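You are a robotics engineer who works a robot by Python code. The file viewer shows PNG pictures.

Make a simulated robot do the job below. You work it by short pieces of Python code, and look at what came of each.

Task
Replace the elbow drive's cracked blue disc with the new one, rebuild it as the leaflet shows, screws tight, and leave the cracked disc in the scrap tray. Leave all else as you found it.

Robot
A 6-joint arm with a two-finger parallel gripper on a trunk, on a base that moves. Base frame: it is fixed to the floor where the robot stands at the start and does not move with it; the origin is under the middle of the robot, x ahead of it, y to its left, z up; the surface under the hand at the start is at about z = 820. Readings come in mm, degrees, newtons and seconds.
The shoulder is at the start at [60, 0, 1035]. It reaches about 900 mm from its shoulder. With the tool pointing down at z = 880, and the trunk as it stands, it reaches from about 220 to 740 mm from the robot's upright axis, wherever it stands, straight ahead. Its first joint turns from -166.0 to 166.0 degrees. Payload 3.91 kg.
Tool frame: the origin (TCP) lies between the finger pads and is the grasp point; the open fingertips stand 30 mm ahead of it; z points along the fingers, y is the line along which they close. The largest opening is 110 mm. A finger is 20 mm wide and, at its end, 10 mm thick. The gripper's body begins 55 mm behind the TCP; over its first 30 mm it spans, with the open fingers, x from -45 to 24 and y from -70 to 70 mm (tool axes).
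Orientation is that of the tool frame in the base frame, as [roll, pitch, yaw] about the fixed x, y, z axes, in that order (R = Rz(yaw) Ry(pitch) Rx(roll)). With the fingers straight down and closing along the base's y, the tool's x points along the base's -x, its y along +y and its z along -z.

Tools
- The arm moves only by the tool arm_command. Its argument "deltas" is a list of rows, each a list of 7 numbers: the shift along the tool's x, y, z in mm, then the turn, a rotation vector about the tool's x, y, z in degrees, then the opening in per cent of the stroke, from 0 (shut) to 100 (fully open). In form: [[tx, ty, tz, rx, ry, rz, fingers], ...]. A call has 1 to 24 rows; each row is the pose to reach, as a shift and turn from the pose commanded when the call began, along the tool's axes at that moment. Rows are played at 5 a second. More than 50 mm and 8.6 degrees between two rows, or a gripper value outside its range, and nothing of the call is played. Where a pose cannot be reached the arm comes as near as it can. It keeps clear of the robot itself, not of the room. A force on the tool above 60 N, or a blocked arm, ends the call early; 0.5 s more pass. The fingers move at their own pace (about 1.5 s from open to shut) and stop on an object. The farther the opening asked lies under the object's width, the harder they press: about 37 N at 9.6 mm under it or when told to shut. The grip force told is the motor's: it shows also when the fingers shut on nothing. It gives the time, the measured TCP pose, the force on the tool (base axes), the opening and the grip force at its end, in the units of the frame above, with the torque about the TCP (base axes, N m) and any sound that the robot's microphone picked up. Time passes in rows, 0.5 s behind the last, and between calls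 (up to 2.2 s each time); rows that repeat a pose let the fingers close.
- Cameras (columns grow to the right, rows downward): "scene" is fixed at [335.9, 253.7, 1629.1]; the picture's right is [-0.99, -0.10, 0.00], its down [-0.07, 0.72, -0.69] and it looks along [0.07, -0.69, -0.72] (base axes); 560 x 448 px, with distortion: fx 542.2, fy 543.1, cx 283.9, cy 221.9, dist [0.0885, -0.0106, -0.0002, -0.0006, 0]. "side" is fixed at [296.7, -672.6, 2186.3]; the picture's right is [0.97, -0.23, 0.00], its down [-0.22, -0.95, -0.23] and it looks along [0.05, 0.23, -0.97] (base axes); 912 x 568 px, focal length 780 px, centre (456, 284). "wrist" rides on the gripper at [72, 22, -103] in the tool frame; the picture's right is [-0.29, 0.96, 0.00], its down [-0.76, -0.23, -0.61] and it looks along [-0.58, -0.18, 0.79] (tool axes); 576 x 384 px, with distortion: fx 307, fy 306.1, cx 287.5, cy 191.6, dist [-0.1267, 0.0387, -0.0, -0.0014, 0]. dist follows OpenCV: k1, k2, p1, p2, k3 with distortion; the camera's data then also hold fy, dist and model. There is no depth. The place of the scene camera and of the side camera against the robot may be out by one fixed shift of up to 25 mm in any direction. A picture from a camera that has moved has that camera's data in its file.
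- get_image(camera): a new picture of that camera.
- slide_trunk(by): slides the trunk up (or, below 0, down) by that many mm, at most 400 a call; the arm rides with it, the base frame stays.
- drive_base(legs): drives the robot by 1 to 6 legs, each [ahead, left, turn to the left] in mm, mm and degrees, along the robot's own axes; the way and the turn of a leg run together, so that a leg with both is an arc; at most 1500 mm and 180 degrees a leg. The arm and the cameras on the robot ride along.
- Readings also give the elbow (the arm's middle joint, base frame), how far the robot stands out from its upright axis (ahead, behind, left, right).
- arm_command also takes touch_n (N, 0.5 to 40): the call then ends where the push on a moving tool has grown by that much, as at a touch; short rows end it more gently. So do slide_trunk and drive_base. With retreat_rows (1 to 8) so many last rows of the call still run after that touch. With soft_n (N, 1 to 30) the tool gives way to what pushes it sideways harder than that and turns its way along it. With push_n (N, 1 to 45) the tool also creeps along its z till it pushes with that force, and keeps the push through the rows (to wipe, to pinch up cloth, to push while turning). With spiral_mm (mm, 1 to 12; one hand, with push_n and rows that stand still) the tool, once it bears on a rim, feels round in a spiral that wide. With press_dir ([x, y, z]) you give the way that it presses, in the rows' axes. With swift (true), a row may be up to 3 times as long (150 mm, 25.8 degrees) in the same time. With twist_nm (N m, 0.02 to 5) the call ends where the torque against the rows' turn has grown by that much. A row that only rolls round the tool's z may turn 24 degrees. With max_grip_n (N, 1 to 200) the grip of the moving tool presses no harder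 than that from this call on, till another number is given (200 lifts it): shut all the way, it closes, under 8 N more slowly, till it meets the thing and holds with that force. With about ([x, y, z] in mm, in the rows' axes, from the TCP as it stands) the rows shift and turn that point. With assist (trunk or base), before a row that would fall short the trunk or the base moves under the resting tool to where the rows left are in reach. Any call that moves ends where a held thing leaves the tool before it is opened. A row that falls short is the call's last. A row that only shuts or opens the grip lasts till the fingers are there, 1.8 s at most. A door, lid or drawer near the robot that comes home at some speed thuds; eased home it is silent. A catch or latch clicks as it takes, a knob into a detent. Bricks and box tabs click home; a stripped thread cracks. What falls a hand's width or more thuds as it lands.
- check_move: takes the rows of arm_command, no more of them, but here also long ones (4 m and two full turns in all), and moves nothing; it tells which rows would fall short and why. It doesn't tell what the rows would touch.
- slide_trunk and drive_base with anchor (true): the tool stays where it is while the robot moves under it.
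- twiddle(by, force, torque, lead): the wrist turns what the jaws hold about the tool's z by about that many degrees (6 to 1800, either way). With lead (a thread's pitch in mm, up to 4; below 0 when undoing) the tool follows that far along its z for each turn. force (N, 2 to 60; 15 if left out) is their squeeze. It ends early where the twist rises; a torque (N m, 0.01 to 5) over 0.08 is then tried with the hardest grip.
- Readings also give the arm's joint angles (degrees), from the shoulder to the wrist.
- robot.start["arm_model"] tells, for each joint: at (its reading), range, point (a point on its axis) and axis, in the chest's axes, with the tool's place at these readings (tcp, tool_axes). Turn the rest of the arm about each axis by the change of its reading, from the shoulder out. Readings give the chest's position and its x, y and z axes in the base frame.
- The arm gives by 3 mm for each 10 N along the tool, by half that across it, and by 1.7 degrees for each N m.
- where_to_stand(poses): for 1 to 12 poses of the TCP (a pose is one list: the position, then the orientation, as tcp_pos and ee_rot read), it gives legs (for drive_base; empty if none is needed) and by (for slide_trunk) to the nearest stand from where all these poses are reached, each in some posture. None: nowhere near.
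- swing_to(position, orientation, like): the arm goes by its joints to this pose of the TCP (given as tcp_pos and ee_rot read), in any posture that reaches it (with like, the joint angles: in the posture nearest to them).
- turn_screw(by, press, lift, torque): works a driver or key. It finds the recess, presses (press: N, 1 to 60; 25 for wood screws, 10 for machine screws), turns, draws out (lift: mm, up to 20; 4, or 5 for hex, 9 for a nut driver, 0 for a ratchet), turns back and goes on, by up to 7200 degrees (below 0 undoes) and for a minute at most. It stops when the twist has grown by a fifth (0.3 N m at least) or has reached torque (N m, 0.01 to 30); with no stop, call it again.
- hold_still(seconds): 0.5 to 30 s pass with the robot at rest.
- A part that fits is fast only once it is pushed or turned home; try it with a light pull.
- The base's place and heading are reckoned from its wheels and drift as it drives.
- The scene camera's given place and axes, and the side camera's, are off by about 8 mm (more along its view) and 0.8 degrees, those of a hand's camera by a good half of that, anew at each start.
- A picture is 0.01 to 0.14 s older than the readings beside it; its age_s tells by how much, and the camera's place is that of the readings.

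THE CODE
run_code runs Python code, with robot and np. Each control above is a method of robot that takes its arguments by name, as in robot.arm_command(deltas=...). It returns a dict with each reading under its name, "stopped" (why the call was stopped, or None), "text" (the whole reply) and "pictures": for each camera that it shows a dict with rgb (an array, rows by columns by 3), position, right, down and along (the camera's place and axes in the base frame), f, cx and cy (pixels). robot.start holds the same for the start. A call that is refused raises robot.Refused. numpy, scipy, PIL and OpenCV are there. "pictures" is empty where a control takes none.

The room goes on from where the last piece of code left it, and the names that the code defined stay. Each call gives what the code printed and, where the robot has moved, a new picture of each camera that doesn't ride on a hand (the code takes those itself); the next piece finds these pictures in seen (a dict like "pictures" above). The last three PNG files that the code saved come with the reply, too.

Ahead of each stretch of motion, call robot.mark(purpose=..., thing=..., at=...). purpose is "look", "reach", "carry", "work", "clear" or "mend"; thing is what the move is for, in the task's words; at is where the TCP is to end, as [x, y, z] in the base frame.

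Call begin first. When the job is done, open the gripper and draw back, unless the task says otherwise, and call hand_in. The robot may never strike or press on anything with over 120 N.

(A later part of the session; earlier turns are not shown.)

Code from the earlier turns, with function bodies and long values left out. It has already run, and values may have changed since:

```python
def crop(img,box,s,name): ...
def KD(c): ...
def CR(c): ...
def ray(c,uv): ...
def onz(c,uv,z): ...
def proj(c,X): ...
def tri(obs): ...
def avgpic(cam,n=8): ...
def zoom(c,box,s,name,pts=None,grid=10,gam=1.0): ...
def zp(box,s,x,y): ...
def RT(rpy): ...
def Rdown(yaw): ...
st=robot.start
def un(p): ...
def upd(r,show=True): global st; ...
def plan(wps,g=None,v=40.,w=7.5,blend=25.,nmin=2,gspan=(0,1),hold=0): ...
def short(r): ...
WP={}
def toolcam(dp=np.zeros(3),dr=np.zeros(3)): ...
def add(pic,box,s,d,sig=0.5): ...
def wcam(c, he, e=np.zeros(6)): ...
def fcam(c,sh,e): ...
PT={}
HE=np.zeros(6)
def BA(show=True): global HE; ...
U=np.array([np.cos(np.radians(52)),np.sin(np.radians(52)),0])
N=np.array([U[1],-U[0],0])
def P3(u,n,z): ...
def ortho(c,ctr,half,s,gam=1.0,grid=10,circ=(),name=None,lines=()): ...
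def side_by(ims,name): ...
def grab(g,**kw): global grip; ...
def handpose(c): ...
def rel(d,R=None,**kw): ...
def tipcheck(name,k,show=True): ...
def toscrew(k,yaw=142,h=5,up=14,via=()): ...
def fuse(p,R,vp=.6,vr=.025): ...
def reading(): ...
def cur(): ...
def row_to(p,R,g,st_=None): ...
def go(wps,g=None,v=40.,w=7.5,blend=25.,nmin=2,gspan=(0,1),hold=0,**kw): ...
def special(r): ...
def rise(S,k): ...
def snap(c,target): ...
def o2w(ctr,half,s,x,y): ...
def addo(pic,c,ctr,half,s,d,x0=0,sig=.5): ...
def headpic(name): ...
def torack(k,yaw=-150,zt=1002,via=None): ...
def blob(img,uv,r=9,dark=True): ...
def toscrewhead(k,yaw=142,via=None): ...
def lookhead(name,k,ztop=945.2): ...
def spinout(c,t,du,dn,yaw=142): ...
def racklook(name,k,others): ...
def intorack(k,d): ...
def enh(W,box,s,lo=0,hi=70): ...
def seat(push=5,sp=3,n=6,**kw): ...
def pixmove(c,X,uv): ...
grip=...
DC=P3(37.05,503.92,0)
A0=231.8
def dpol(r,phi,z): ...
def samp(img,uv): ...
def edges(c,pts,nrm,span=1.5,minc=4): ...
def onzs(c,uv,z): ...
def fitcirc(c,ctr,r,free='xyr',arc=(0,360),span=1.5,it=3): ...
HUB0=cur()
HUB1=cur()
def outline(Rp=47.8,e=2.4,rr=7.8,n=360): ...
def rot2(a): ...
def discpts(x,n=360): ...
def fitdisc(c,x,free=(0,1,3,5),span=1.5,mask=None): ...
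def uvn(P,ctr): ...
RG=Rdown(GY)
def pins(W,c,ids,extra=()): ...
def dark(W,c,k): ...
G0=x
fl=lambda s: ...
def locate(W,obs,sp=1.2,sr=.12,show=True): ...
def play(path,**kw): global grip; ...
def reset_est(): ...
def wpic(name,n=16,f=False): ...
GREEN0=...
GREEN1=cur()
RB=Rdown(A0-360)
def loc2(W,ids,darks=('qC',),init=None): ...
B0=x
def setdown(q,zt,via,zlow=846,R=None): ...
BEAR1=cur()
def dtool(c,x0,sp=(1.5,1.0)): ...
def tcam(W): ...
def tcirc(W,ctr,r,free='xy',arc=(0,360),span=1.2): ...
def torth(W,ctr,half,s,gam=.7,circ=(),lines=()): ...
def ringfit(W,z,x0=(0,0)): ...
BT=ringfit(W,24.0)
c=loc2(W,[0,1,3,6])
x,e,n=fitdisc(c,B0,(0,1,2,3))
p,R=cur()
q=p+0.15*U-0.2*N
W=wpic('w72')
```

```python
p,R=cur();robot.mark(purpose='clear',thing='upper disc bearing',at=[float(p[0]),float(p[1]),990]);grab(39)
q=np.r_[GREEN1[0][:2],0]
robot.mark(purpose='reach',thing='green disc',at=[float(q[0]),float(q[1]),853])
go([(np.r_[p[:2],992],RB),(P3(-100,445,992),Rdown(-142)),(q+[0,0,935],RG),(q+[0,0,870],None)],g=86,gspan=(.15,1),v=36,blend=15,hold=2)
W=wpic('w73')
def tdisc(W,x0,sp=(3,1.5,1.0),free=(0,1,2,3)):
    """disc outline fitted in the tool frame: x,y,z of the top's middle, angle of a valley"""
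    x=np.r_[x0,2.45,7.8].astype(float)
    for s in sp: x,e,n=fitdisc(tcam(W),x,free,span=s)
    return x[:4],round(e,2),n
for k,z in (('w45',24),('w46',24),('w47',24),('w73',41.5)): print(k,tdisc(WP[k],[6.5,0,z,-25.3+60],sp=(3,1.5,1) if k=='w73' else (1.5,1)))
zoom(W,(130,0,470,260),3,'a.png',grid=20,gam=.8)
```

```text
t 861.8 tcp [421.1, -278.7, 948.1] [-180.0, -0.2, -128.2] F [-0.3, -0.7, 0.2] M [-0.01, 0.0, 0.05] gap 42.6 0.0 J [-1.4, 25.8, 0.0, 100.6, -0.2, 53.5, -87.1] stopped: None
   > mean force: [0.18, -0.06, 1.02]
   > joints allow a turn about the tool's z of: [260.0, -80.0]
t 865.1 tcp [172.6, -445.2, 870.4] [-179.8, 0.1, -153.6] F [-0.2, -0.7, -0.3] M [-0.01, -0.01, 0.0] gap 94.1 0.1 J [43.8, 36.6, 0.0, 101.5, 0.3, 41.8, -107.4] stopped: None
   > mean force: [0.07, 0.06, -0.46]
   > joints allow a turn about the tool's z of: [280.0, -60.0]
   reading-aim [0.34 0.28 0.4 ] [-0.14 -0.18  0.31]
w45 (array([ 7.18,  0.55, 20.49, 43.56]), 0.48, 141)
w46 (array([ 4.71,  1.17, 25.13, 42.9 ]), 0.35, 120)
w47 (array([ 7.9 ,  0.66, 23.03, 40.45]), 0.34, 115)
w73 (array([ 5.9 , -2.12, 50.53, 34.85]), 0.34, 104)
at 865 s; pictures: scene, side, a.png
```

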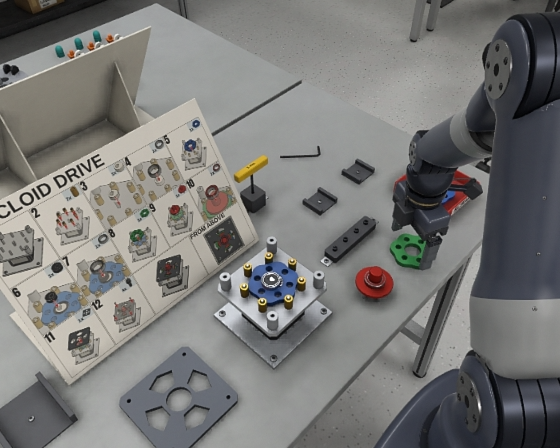

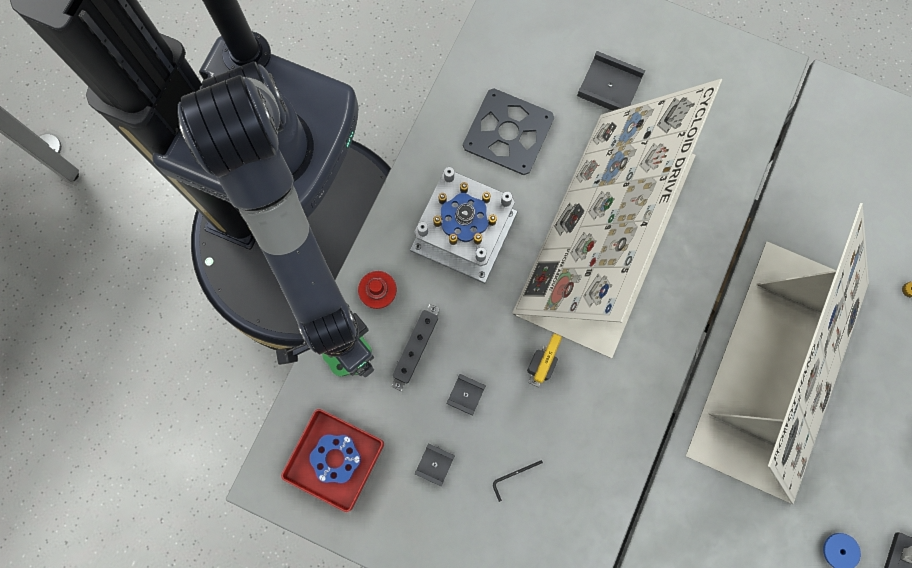

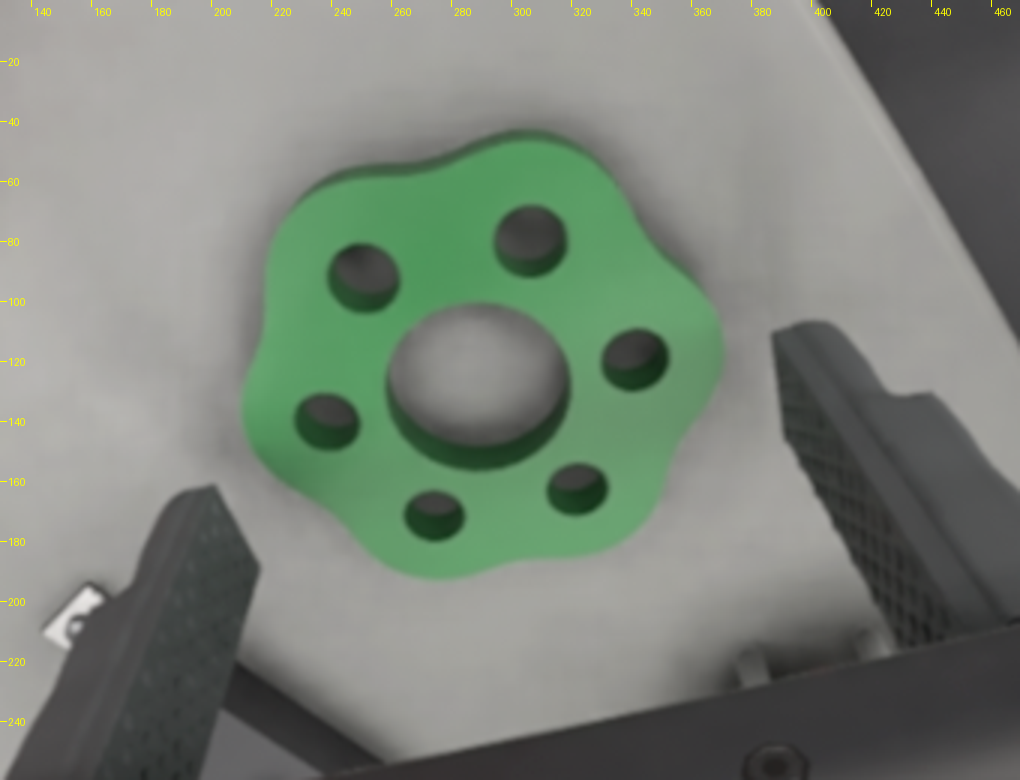

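```python
for k,z in (('w45',24),('w46',24),('w47',24),('w73',41.5)): print(k,tdisc(WP[k],[6.5,0,z,4.7],sp=(3,1.5,1) if k=='w73' else (1.5,1)))
c45=loc2(WP['w45'],[0,1,2,3,5],darks=(),init=[('P0',zp((170,20),3.5,113,181)),('P5',zp((170,20),3.5,747,272))])
x,e,n=fitdisc(c45,G0,(0,1,2,3));print(un(x[:3]-DC),x[3]-A0,e,GREEN0[0])
```

```text
w45 (array([ 7.26,  0.02, 23.51,  4.6 ]), 0.11, 180)
w46 (array([ 7.13,  0.06, 23.8 ,  4.07]), 0.1, 178)
w47 (array([ 7.26,  0.1 , 23.49,  4.26]), 0.05, 180)
w73 (array([ 6.99, -0.38, 42.  ,  4.45]), 0.05, 180)
pose fix [-0.55 -0.89 -0.3  -0.    0.03 -0.06] res [-0.05 -0.52 -0.19  0.1  -0.01  0.17  0.19 -1.1  -0.    1.34]
pose fix [-0.54 -0.9  -0.3  -0.    0.03 -0.07] res [-0.04 -0.53 -0.18  0.09  0.    0.18  0.15 -1.1   0.01  1.32]
hand [ 427.62 -275.27  946.62] [-179.95    0.03 -153.92] reading [ 427.8 -273.9  947.5] camread [ 428.52 -274.83  946.35] est [ 427.27 -275.32  947.6 ]
[  2.76  -0.66 923.15] 29.68863778336828 0.1352712926981253 [ 427.27 -275.32  947.6 ]
at 865 s; pictures: none, as the robot has not moved
```

```python
p,R=cur();q=p+R.apply([0.4,-0.3,0])
r=go([(q-[0,0,5],RG),(q-[0,0,18.0],None)],g=84,v=5,blend=2,touch_n=3)
grab(60)
W=wpic('w74');gt,e,n=tdisc(W,[6.7,0,24,4.5],sp=(1.5,1));print(gt,e,n)
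RG2=Rdown(A0+29.7-60+gt[3]-360);print(RG2.as_euler('xyz',degrees=True))
p,R=cur();q=dpol(2.45,180,0)-RG2.apply([gt[0],gt[1],0])+[0,0.5,0]
robot.mark(purpose='carry',thing='green disc into the drive',at=[float(q[0]),float(q[1]),947])
go([(p+[0,0,70],None),(P3(-100,445,992),None),(q+[0,0,992],RG2),(q+[0,0,970],None)],v=34,blend=15)
go([(q+[0,0,961.5],None)],v=3,hold=1)
W=wpic('w75');c=loc2(W,[0,1,5,6],darks=(),init=[('P0',blob(W['rgb'].min(2,keepdims=True),proj(wcam(W,HE),PT['P0'])[0],8,False))])
gt,e,n=tdisc(W,gt,sp=(1.5,1));X=c['tcp']+c['R'].apply(gt[:3]);print('green',un(X-DC),(c['R'].as_euler('xyz',degrees=True)[2]-gt[3]-A0)%60,gt)
side_by([zoom(WP[k],(150,0,430,240),3.3,'a.png',grid=20,gam=.8,pts=proj(c,[PT['P%d'%i] for i in range(7)]) if k=='w75' else None) for k in ('w46','w75')],'a.png')
```

```text
t 866.6 tcp [172.5, -447.2, 852.0] [-179.9, 0.1, -153.8] F [0.1, -0.5, -0.1] M [0.01, 0.03, -0.03] gap 92.6 0.0 J [43.8, 39.2, 0.0, 101.4, 0.2, 39.3, -107.1] stopped: None
   > joints allow a turn about the tool's z of: [280.0, -60.0]
   reading-aim [ 0.38 -1.35 -0.1 ] [-0.05 -0.13  0.11]
t 867.2 tcp [172.1, -447.2, 852.2] [-180.0, 0.1, -153.8] F [-0.1, -0.6, 0.5] M [-0.01, -0.05, 0.02] gap 84.4 36.9 J [43.9, 39.2, 0.0, 101.4, 0.2, 39.4, -107.2] stopped: None
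   > mean force: [0.1, -0.32, -0.24]
   > joints allow a turn about the tool's z of: [280.0, -60.0]
[ 6.    0.06 23.78  4.2 ] 0.05 180
[ 180.     0.  -154.3]
t 871.2 tcp [426.3, -277.1, 969.2] [-179.9, 0.0, -154.3] F [0.3, 0.2, -0.7] M [0.0, 0.02, 0.0] gap 84.4 37.5 J [-2.1, 23.7, 0.0, 98.7, 0.0, 57.5, -60.6] stopped: None
   > joints allow a turn about the tool's z of: [230.0, -110.0]
   reading-aim [-0.55 -1.02 -0.8 ] [-0.09 -0.04 -0.  ]
t 872.8 tcp [426.9, -274.3, 961.1] [-179.9, 0.0, -154.3] F [0.5, -0.2, 0.1] M [-0.02, 0.0, 0.02] gap 84.4 37.4 J [-2.2, 24.5, 0.0, 99.2, -0.1, 56.1, -60.5] stopped: None
   > joints allow a turn about the tool's z of: [230.0, -110.0]
   reading-aim [ 0.05  1.78 -0.4 ] [-0.08 -0.04 -0.  ]
pose fix [-0.6  -2.33  0.4   0.    0.01 -0.14] res [-0.39 -0.5  -0.13 -0.16 -0.31  0.41  0.87  0.17]
pose fix [-0.59 -2.34  0.39  0.    0.01 -0.14] res [-0.39 -0.52 -0.14 -0.17 -0.29  0.39  0.82  0.2 ]
hand [ 426.14 -276.91  961.17] [-179.92    0.04 -154.44] reading [ 426.9 -274.3  961.1] camread [ 426.55 -274.84  960.46] est [ 426.86 -275.73  961.42]
green [  1.82  -0.3  937.32] 29.58971401407979 [ 5.93  0.07 23.84  4.17]
at 873 s; pictures: scene, side, a.png
```

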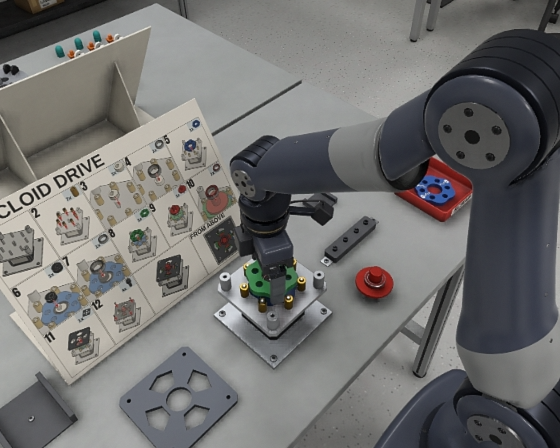

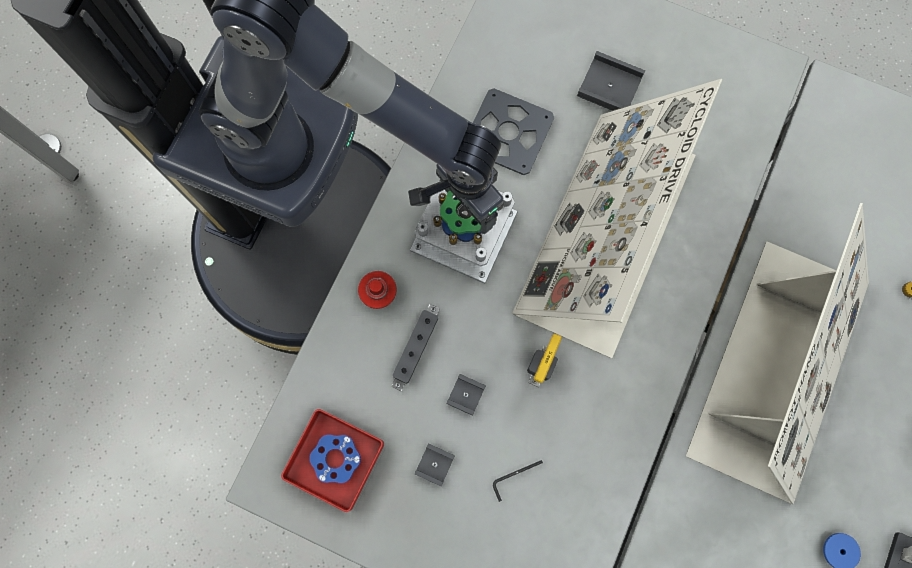

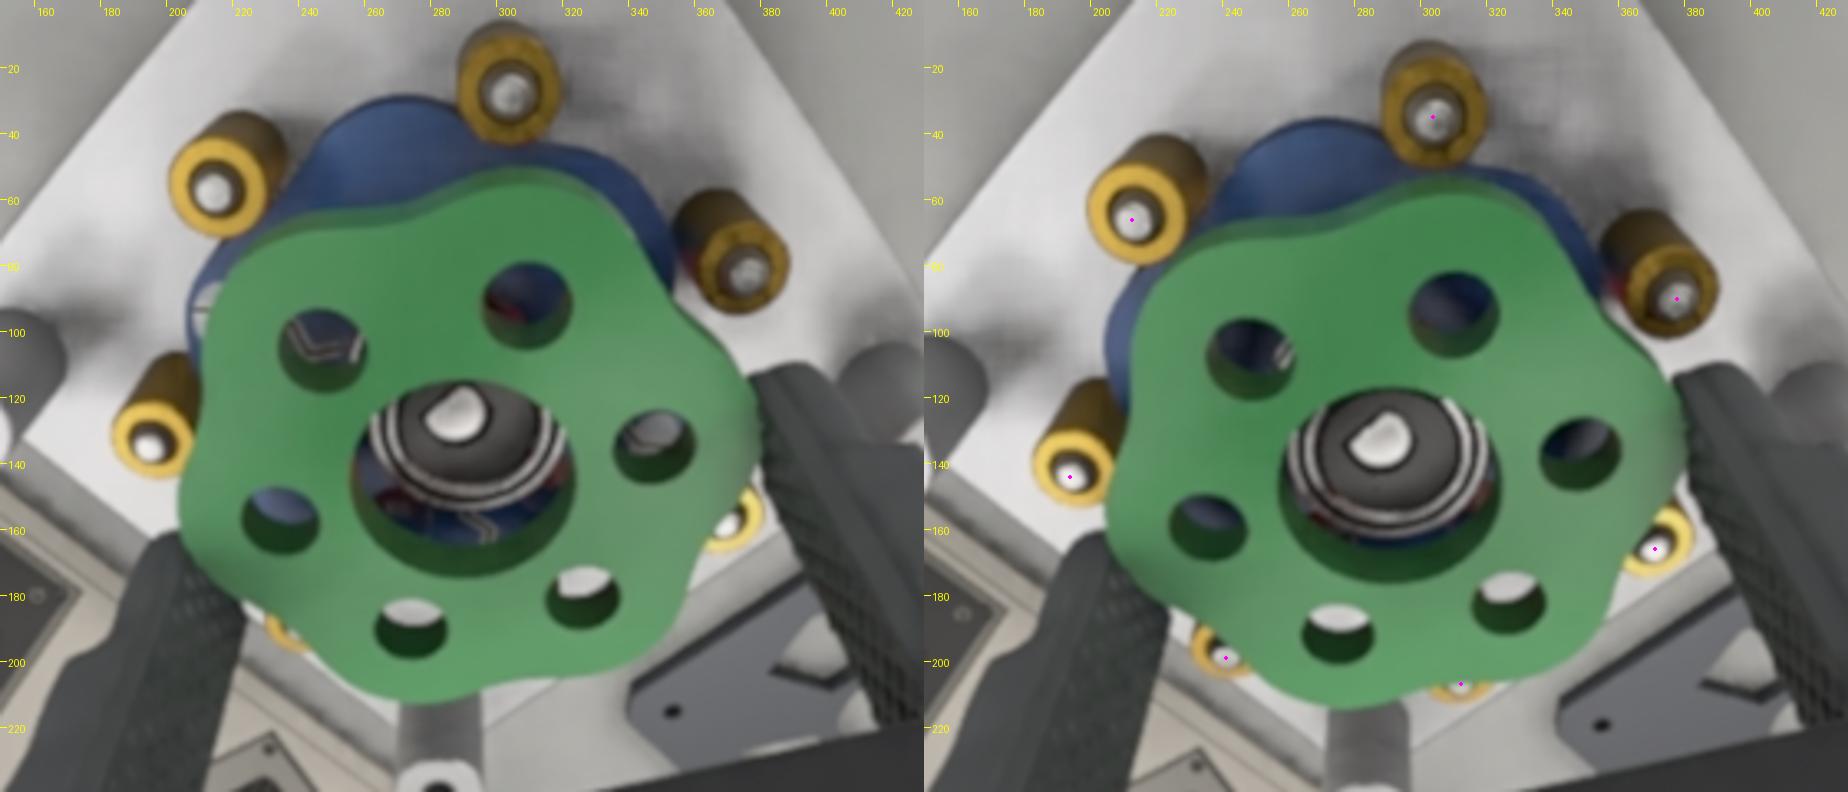

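```python
p,R=cur();q=p+0.6*U+0.15*N
r=go([(q-[0,0,1.5],Rdown(-154.1)),(np.r_[q[:2],943.5],None)],v=2.5,blend=.5,touch_n=3)
W=wpic('w76')
side_by([zoom(WP[k],(170,20,430,240),3.5,'a.png',grid=20,gam=.8) for k in ('w45','w76')],'a.png')
```

```text
t 875.1 tcp [426.0, -275.6, 948.4] [-179.9, 0.0, -154.3] F [1.1, 0.2, -0.4] M [-0.02, 0.04, 0.0] gap 84.4 37.2 J [-2.2, 26.0, 0.0, 100.0, -0.1, 53.8, -60.5] stopped: stopped in row 9: the force on the tool changed by as much as was asked; the commanded pose now lies on the row's line, as far along as the tool got
   > joints allow a turn about the tool's z of: [230.0, -110.0]
   > stopped in row 9: the force on the tool changed by as much as was asked; the commanded pose now lies on the row's line, as far along as the tool got
at 875 s; pictures: scene, side, a.png
```

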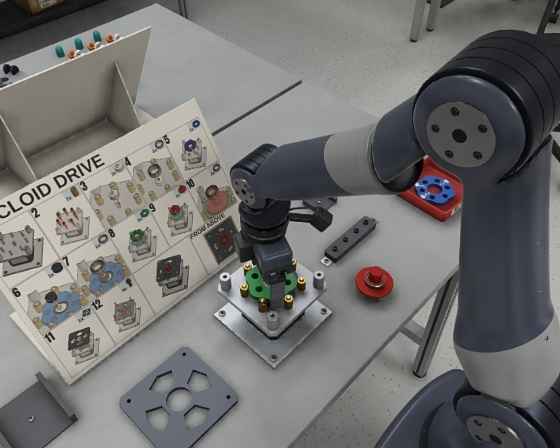

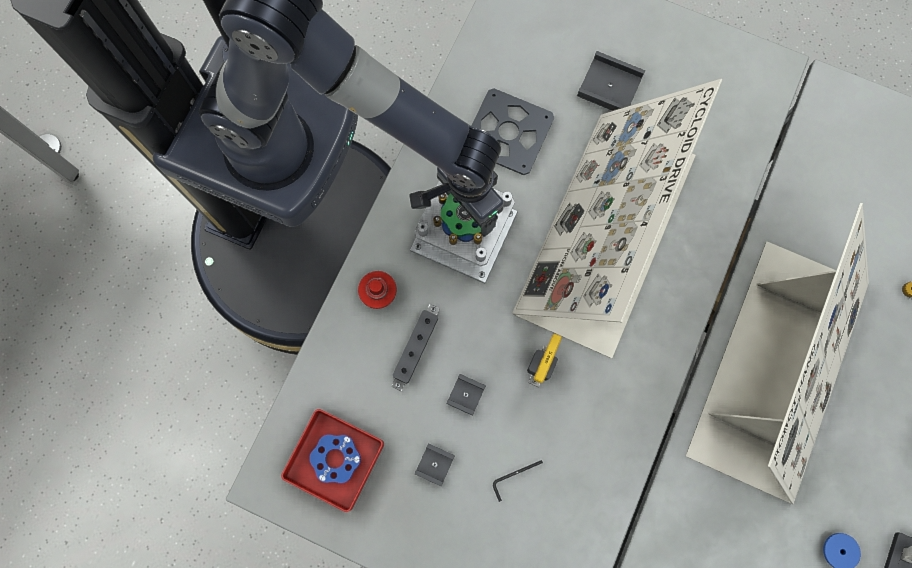

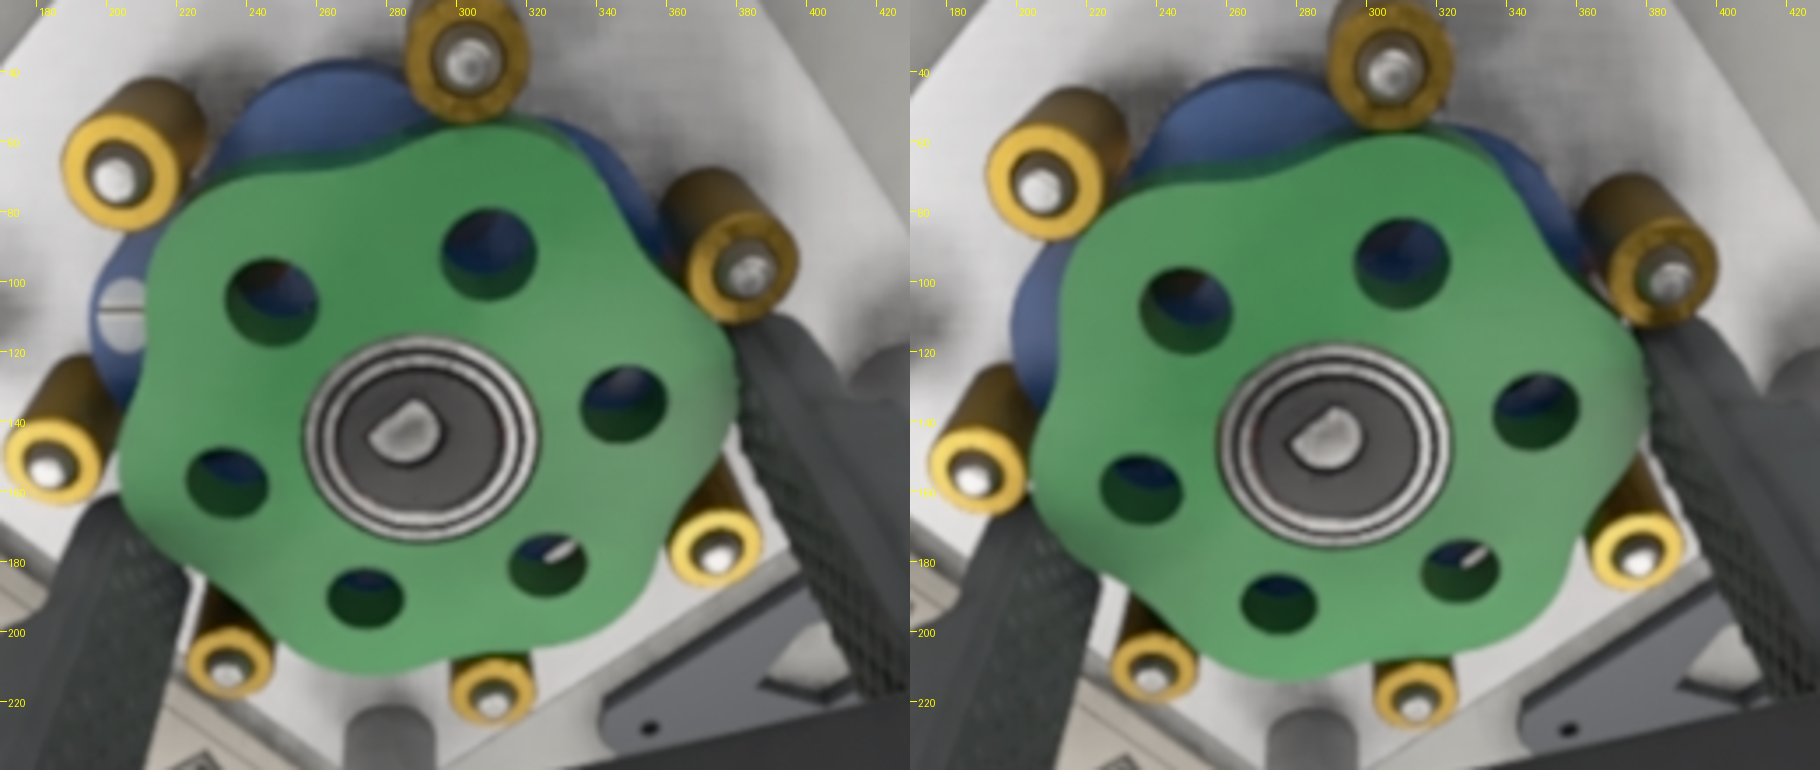

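```python
p,R=cur();robot.mark(purpose='clear',thing='green disc',at=[float(p[0]),float(p[1]),990]);grab(83)
q=np.r_[HUB1[0][:2],0];RH=Rdown(141.7)
robot.mark(purpose='reach',thing='red output hub',at=[float(q[0]),float(q[1]),886])
go([(np.r_[p[:2],992],None),(P3(-80,440,992),Rdown(172)),(q+[0,0,950],RH),(q+[0,0,908],None)],g=36,gspan=(.2,1),v=36,blend=15,hold=2)
W=wpic('w77')
for k,z in (('w40',45.0),('w41',45.0),('w42',45.0),('w77',67.0)):
    a=tcirc(WP[k],[0,0,z],33.3,'xy',span=2.5);a=tcirc(WP[k],a[0][:3],33.3,'xyz',span=1.0);print(k,a)
c73=wcam(WP['w73'],HE);c42=wcam(WP['w42'],HE);hc=c42['tcp']+c42['R'].apply([0,0,45])
pp=[np.r_[hc[:2],z]+dpol(27.4,60*i,0)-DC for i in range(6) for z in (820,828,836)]
zoom(WP['w73'],(330,170,490,260),8,'a.png',pts=proj(c73,pp),gam=.8)
zoom(W,(190,0,410,220),3,'b.png',grid=20,gam=.8)
```

```text
t 875.7 tcp [426.3, -274.8, 947.6] [-179.9, -0.1, -154.3] F [-0.3, -1.0, 0.0] M [-0.02, 0.01, -0.03] gap 90.9 0.1 J [-2.3, 26.0, 0.0, 100.2, -0.1, 53.7, -60.4] stopped: None
   > mean force: [-0.04, 0.18, -0.21]
   > joints allow a turn about the tool's z of: [230.0, -110.0]
t 878.8 tcp [241.7, -356.7, 906.4] [-179.9, 0.0, 141.9] F [1.1, 1.2, 0.5] M [-0.01, 0.01, 0.02] gap 39.5 0.2 J [29.0, 24.4, 0.0, 112.8, -0.1, 42.8, -27.8] stopped: None
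   > mean force: [-0.06, -0.49, -0.28]
   > joints allow a turn about the tool's z of: [200.0, -140.0]
   reading-aim [-1.77 -1.77 -1.6 ] [-0.08  0.06  0.2 ]
w40 (array([-0.13,  0.31, 44.25, 33.3 ]), 0.15346061579256798, 61)
w41 (array([ 0.26,  0.43, 43.53, 33.3 ]), 0.1816974873288757, 61)
w42 (array([ 0.73,  0.5 , 43.02, 33.3 ]), 0.14666593561395302, 61)
w77 (array([ 1.02,  1.47, 63.58, 33.3 ]), 0.08682485316132471, 66)
at 879 s; pictures: scene, side, a.png, b.png
```

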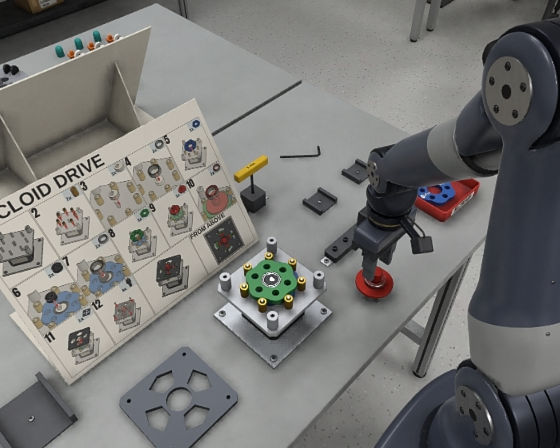

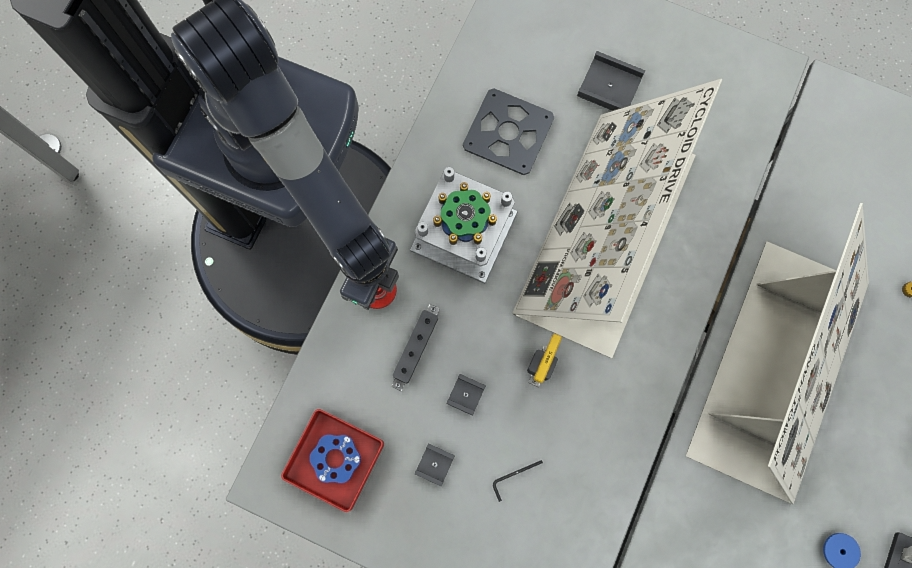

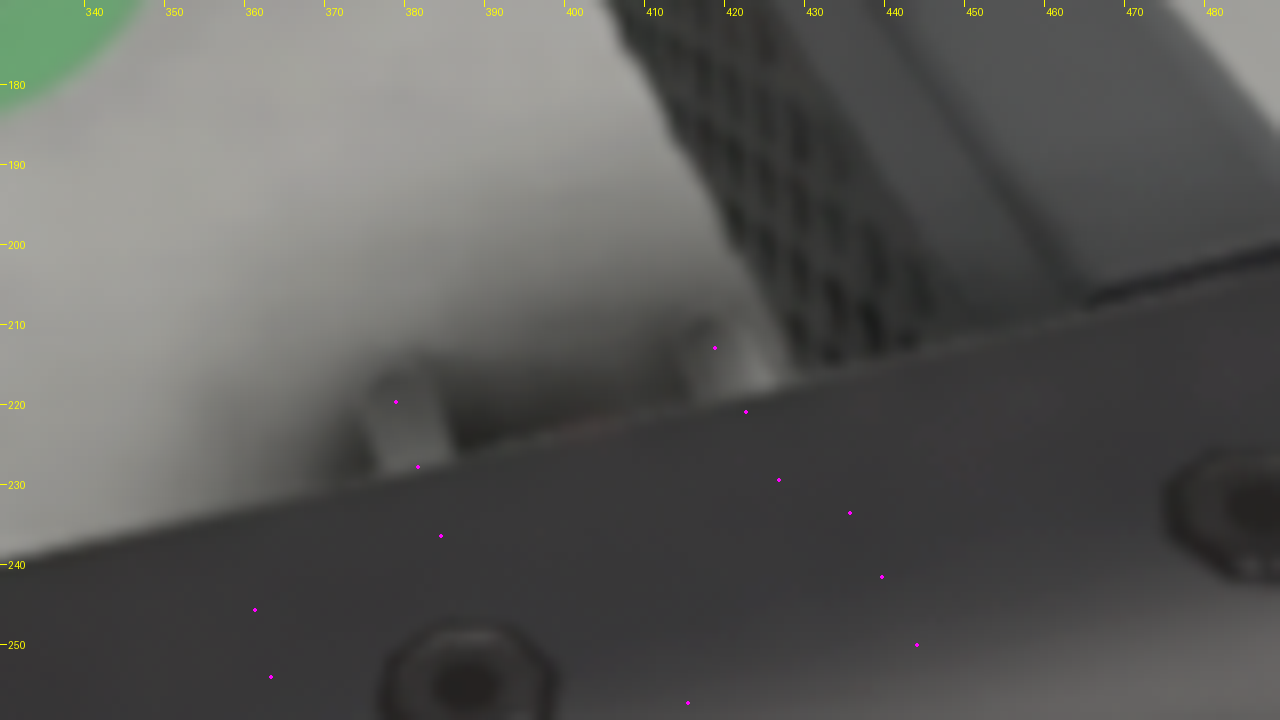

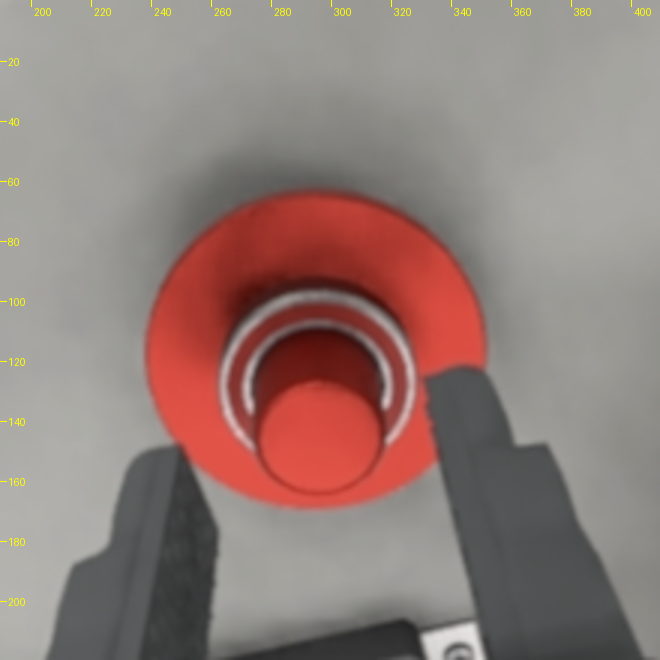

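```python
p,R=cur();q=p+R.apply([0.2,0.5,0])
r=go([(q-[0,0,5],RH),(q-[0,0,21.0],None)],g=32,v=6,blend=2,touch_n=3)
grab(0)
W=wpic('w78')
def hubfit(W,z):
    a=tcirc(W,[0,0,z],33.3,'xy',span=2.5);a=tcirc(W,a[0][:3],33.3,'xy',span=1.0);return a[0][:3]
ht=hubfit(W,44.5);h0=hubfit(WP['w40'],44.5);print(ht,h0,hubfit(WP['w42'],44.5),HUB0[0])
p,R=cur();q=np.r_[HUB0[0][:2],0]-RH.apply([ht[0]-h0[0],ht[1]-h0[1],0])
robot.mark(purpose='carry',thing='red output hub into the discs',at=[float(q[0]),float(q[1]),975])
go([(p+[0,0,70],None),(P3(-90,430,1022),None),(q+[0,0,1022],RH),(q+[0,0,1003],None)],v=32,blend=14)
go([(q+[0,0,994.5],None)],v=3,hold=1)
W=wpic('w79')
def locw(W,ids):
    c=wcam(W,HE);k='P%d'%ids[0]
    return loc2(W,ids,darks=(),init=[(k,blob(W['rgb'].min(2,keepdims=True),proj(c,PT[k])[0],7,False))])
c=locw(W,[4,0,3,5,6]);print('hub',un(c['tcp']+c['R'].apply(hubfit(W,44.5))-DC))
c40=locw(WP['w40'],[4,0,3,5,6]);print('hub then',un(c40['tcp']+c40['R'].apply(h0)-DC))
side_by([zoom(WP[k],(190,20,410,240),4,'a.png',grid=20,gam=.8) for k in ('w40','w79')],'a.png')
S=avgpic('scene');zoom(S,(240,245,305,310),10,'b.png',gam=.6)
```

```text
t 880.5 tcp [243.9, -355.5, 885.6] [-179.9, -0.1, 141.9] F [0.1, 0.0, 1.0] M [-0.01, 0.0, -0.01] gap 35.3 0.0 J [28.8, 27.6, 0.0, 113.6, -0.1, 38.8, -27.6] stopped: None
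   > joints allow a turn about the tool's z of: [200.0, -140.0]
   reading-aim [ 0.7  -0.66 -1.02] [-0.02  0.14  0.2 ]
t 881.3 tcp [244.1, -355.4, 886.2] [-179.9, -0.1, 141.9] F [0.0, 0.6, -0.2] M [0.01, -0.02, 0.0] gap 22.8 37.2 J [28.8, 27.5, 0.0, 113.5, -0.1, 39.0, -27.5] stopped: None
   > mean force: [-0.08, 0.14, -0.31]
   > joints allow a turn about the tool's z of: [200.0, -140.0]
[ 1.21  0.32 44.5 ] [-0.29  0.31 44.5 ] [ 0.46  0.4  44.5 ] [ 419.8  -281.22  974.58]
t 884.1 tcp [420.4, -282.1, 1002.0] [-180.0, 0.1, 141.9] F [-0.5, 0.1, -2.0] M [0.01, 0.01, -0.02] gap 22.8 37.0 J [-1.0, 20.4, 0.0, 96.4, 0.0, 63.0, 2.2] stopped: None
   > joints allow a turn about the tool's z of: [170.0, -170.0]
   reading-aim [-0.57  0.06 -1.  ] [-0.06 -0.08  0.2 ]
t 885.4 tcp [422.6, -284.6, 994.8] [-180.0, 0.1, 141.9] F [-0.6, -0.3, -1.3] M [-0.03, -0.01, 0.02] gap 22.8 37.0 J [-0.9, 21.4, 0.0, 96.8, 0.0, 61.7, 2.0] stopped: None
   > joints allow a turn about the tool's z of: [170.0, -170.0]
   reading-aim [ 1.63 -2.44  0.3 ] [-0.06 -0.07  0.18]
pose fix [-0.58  1.28 -1.45  0.04 -0.01 -0.05] res [ 0.11  0.17  0.12 -1.79  0.05  0.07 -0.    0.14 -0.27  0.08]
pose fix [-0.57  1.28 -1.48  0.04 -0.01 -0.04] res [ 0.1   0.17  0.19 -2.12  0.06  0.12 -0.03  0.13 -0.31  0.08]
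hand [ 421.41 -282.92  993.35] [179.93   0.1  141.87] reading [ 422.6 -284.6  994.8] camread [ 421.37 -283.8   994.85] est [ 421.26 -282.6   994.55]
hub [ -0.28   1.74 948.85]
pose fix [ 0.01  0.27 -1.02  0.04 -0.01 -0.04] res [ 0.13  0.13  0.08 -1.32  0.09  0.03 -0.01  0.28 -0.27  0.08]
pose fix [ 0.02  0.26 -1.05  0.04 -0.01 -0.04] res [ 0.13  0.13  0.13 -1.47  0.09  0.05 -0.03  0.27 -0.3   0.08]
hand [ 419.38 -281.3   973.  ] [-179.99   -0.11  141.58] reading [ 419.8 -281.2  975.1] camread [ 418.91 -281.93  973.  ] est [ 419.8  -281.22  974.58]
hub then [ -0.23  -0.05 928.5 ]
at 885 s; pictures: scene, side, a.png, b.png
```

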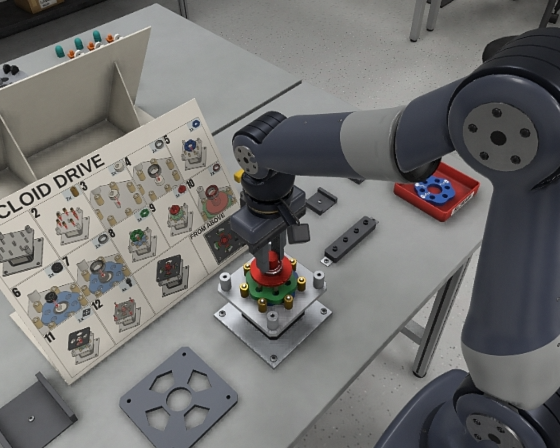

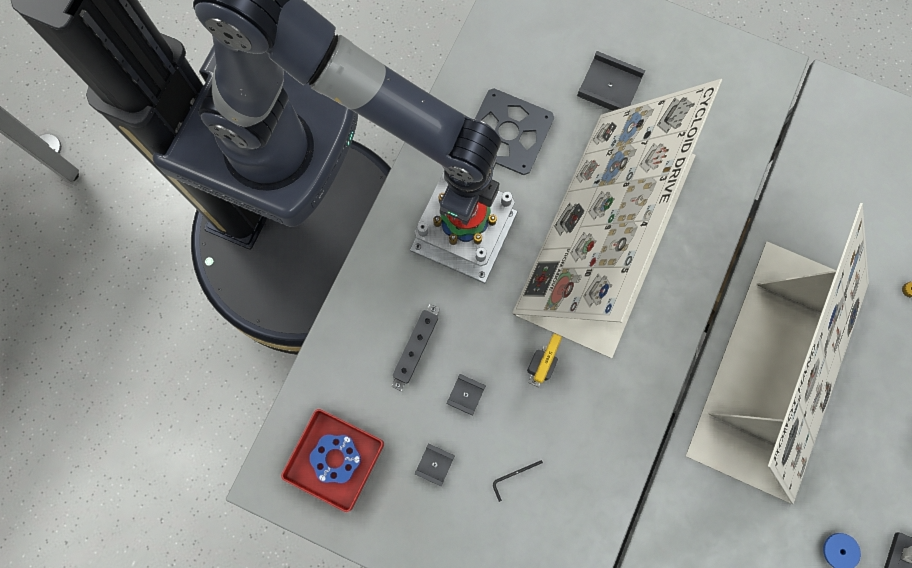

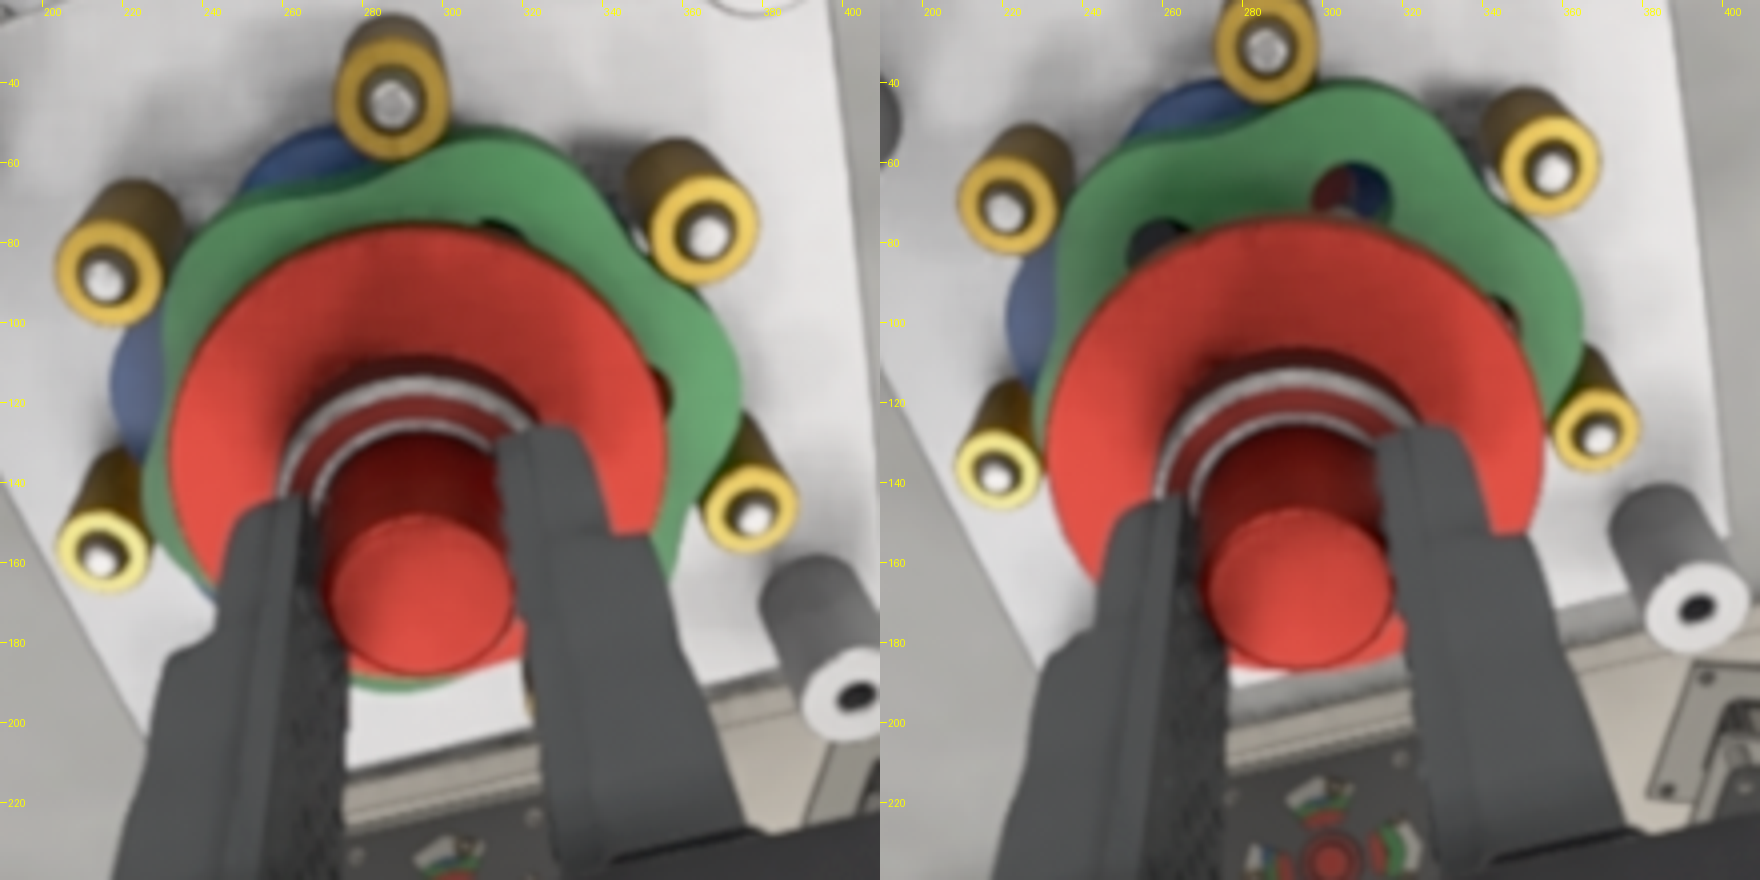

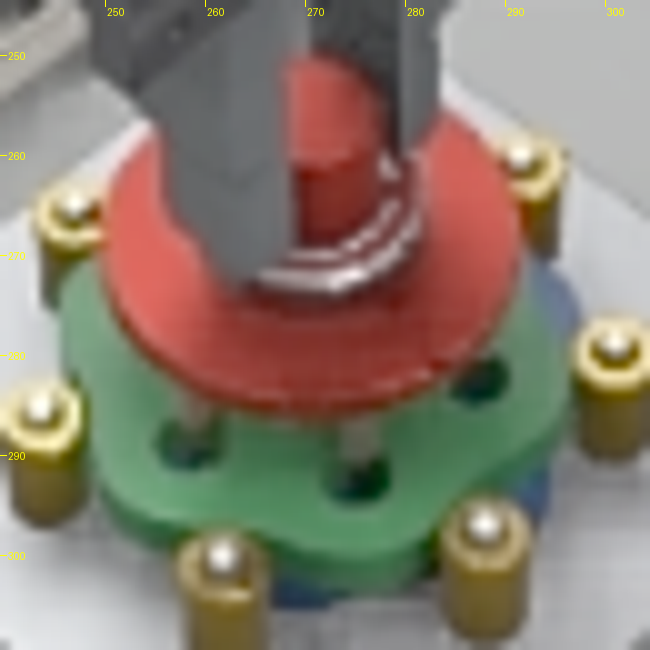

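```python
import inspect
print(cur())
print(grip)
print({k:np.round(v,1) for k,v in PT.items()})
print(list(WP.keys())[-10:])
```

```text
(array([ 421.26, -282.6 ,  994.55]), Rotation.from_matrix(array([[-0.79,  0.62,  0.  ],
                            [ 0.62,  0.79, -0.  ],
                            [-0.  ,  0.  , -1.  ]])))
0.0
{'rack1': array([ 315.8, -429.6,  833.4]), 'rack2': array([ 296.2, -454.4,  833.5]), 'rack3': array([ 276.5, -479.5,  833.6]), 'rack4': array([ 256.8, -504.5,  833.8]), 'rackbolt': array([ 331.6, -408.9,  822. ]), 'footD': array([ 331.5, -291.5,  826.9]), 'footB': array([ 508.5, -271.1,  826.9]), 'sA': array([ 410.8, -205.5,  943.7]), 'sB': array([ 495.6, -271.7,  944. ]), 'sC': array([ 429.1, -356.5,  943.8]), 'sD': array([ 344.4, -289.7,  943.9]), 'hub': array([ 419.5, -281.1,  958.5]), 'T': array([ 494.2, -553.9,  927.1]), 'small': array([ 272.3, -670.8,  822.7]), 'disc': array([ 351.5, -569. ,  840.5]), 'Thole': array([ 491.6, -552.2,  852.3]), 'h1': array([ 362. , -594.5,  841. ]), 'h2': array([ 334.7, -590.6,  841. ]), 'h3': array([ 324.6, -565.2,  841.2]), 'h4': array([ 341.5, -543.6,  841.4]), 'h5': array([ 368.5, -547.4,  841.5]), 'h6': array([ 378.8, -573. ,  841.4]), 'rackbolt2': array([ 240.8, -524.7,  822. ]), 'footC': array([ 430.6, -368.9,  826.3]), 'big': array([759.2, -66.7, 823. ]), 'Tbolt': array([ 474. , -574.7,  821.2]), 'wNl': array([ 470.1, -292.1,  939.6]), 'wNa': array([ 464. , -315.2,  939.1]), 'wNr': array([ 442.5, -327.3,  939.5]), 'wNil': array([ 446.4, -287.7,  939. ]), 'wNir': array([ 432.4, -305.1,  939.1]), 'wLt': array([ 466.2, -258.4,  939.4]), 'wLa': array([ 454. , -237.5,  939.6]), 'wLb': array([ 430.9, -231.1,  939.6]), 'wRt': array([ 408.9, -331.4,  939.4]), 'wRit': array([ 412.9, -307.2,  939.6]), 'wRib':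 array([ 396.2, -293.8,  939. ]), 'wSil': array([ 407.2, -257.3,  939.3]), 'wSir': array([ 393.7, -274.4,  939.2]), 'sC1': array([ 421.3, -353.7,  959.6]), 'footA': array([ 409.4, -193. ,  826.5]), 'holeD': array([ 344.4, -290.4,  939.7]), 'P0': array([ 390.3, -318.6,  927.3]), 'P1': array([ 430.8, -327.6,  927.3]), 'P2': array([ 463.1, -301.5,  927.3]), 'P3': array([ 462.8, -260. ,  927.3]), 'P4': array([ 430.2, -234.4,  927.3]), 'P5': array([ 389.9, -243.9,  927.3]), 'P6': array([ 372.1, -281.4,  927.3]), 'qD': array([ 344.4, -290.1,  931.6]), 'qC': array([ 428.9, -356.6,  931.6]), 'qB': array([ 495.5, -272. ,  931.6]), 'qA': array([ 410.9, -205.5,  931.6])}
['w70', 'w71', 'w72', 'w73', 'w74', 'w75', 'w76', 'w77', 'w78', 'w79']
at 885 s; pictures: none, as the robot has not moved
```

```python
p,R=cur()
tgt=p-1.7*N+[0,0,-1.5]
robot.mark(purpose='carry',thing='red hub',at=[float(tgt[0]),float(tgt[1]),974.7])
r=go([(tgt,None)],v=4,hold=2,touch_n=4)
W=wpic('w80')
c=locw(W,[2,3,1]) 
```

```text
t 886.6 tcp [420.0, -281.7, 992.6] [-180.0, 0.1, 141.9] F [0.8, 0.3, -0.4] M [0.01, 0.0, -0.01] gap 22.8 36.7 J [-0.9, 21.2, 0.0, 97.2, 0.0, 61.4, 2.0] stopped: None
   > mean force: [0.15, -0.09, -1.75]
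   > joints allow a turn about the tool's z of: [170.0, -170.0]
   reading-aim [ 0.08 -0.15 -0.45] [-0.05 -0.06  0.16]
pose fix [-0.6   0.16  0.04  0.02 -0.01 -0.06] res [-6.14  2.19  0.63 -0.07  0.18 -1.62]
pose fix [ 0.51 -0.   -1.49  0.02 -0.02 -0.03] res [-6.46  1.63  0.07 -0.04  2.42 -1.79]
hand [ 420.13 -282.29  991.8 ] [179.92   0.14 141.82] reading [ 420.  -281.7  992.6] camread [ 419.24 -282.86  993.98] est [ 419.93 -281.57  992.98]
at 887 s; pictures: scene, side
```

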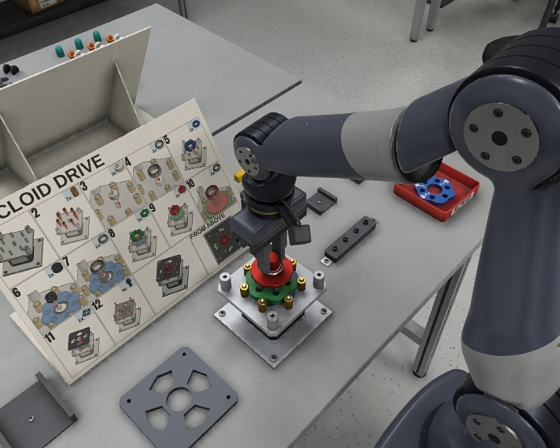

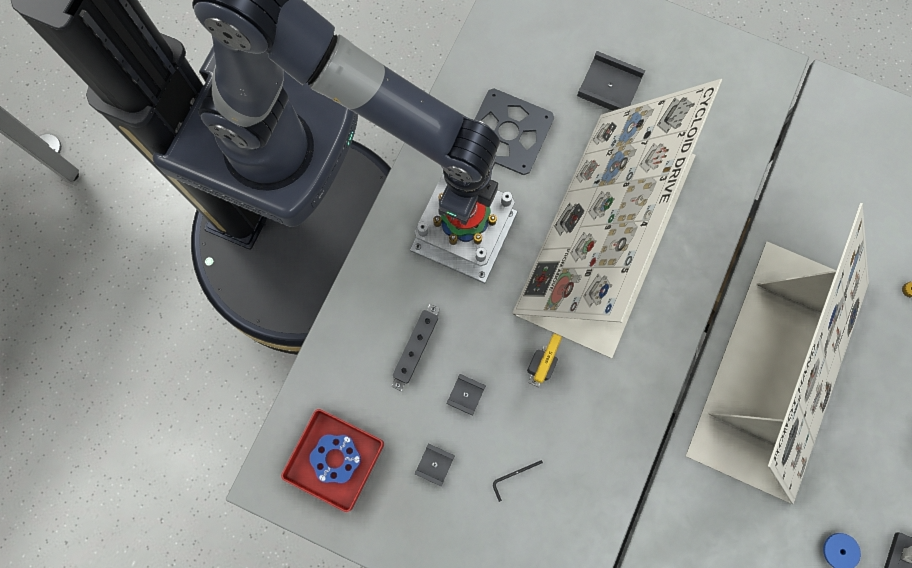

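```python
c=wcam(W,HE)
ks=['P%d'%i for i in range(7)]+['qA','qB','qC','qD']
zoom(W,(0,0,576,384),2,'a.png',grid=40,pts=proj(c,[PT[k] for k in ks]),gam=.7)
print({k:proj(c,PT[k])[0].round(1) for k in ks})
c0=wcam(WP['w40'],HE)
zoom(WP['w40'],(0,0,576,384),2,'b.png',grid=40,pts=proj(c0,[PT[k] for k in ks]),gam=.7)
```

```text
{'P0': array([220.3, 141.7]), 'P1': array([267.4, 181.4]), 'P2': array([328.8, 177.7]), 'P3': array([371.1, 132.1]), 'P4': array([359.8,  66. ]), 'P5': array([288.4,  35.3]), 'P6': array([222.7,  75.7]), 'qA': array([371.4,  -4.7]), 'qB': array([395.3, 174.4]), 'qC': array([242.9, 210.8]), 'qD': array([167.5,  63.1])}
at 887 s; pictures: a.png, b.png
```

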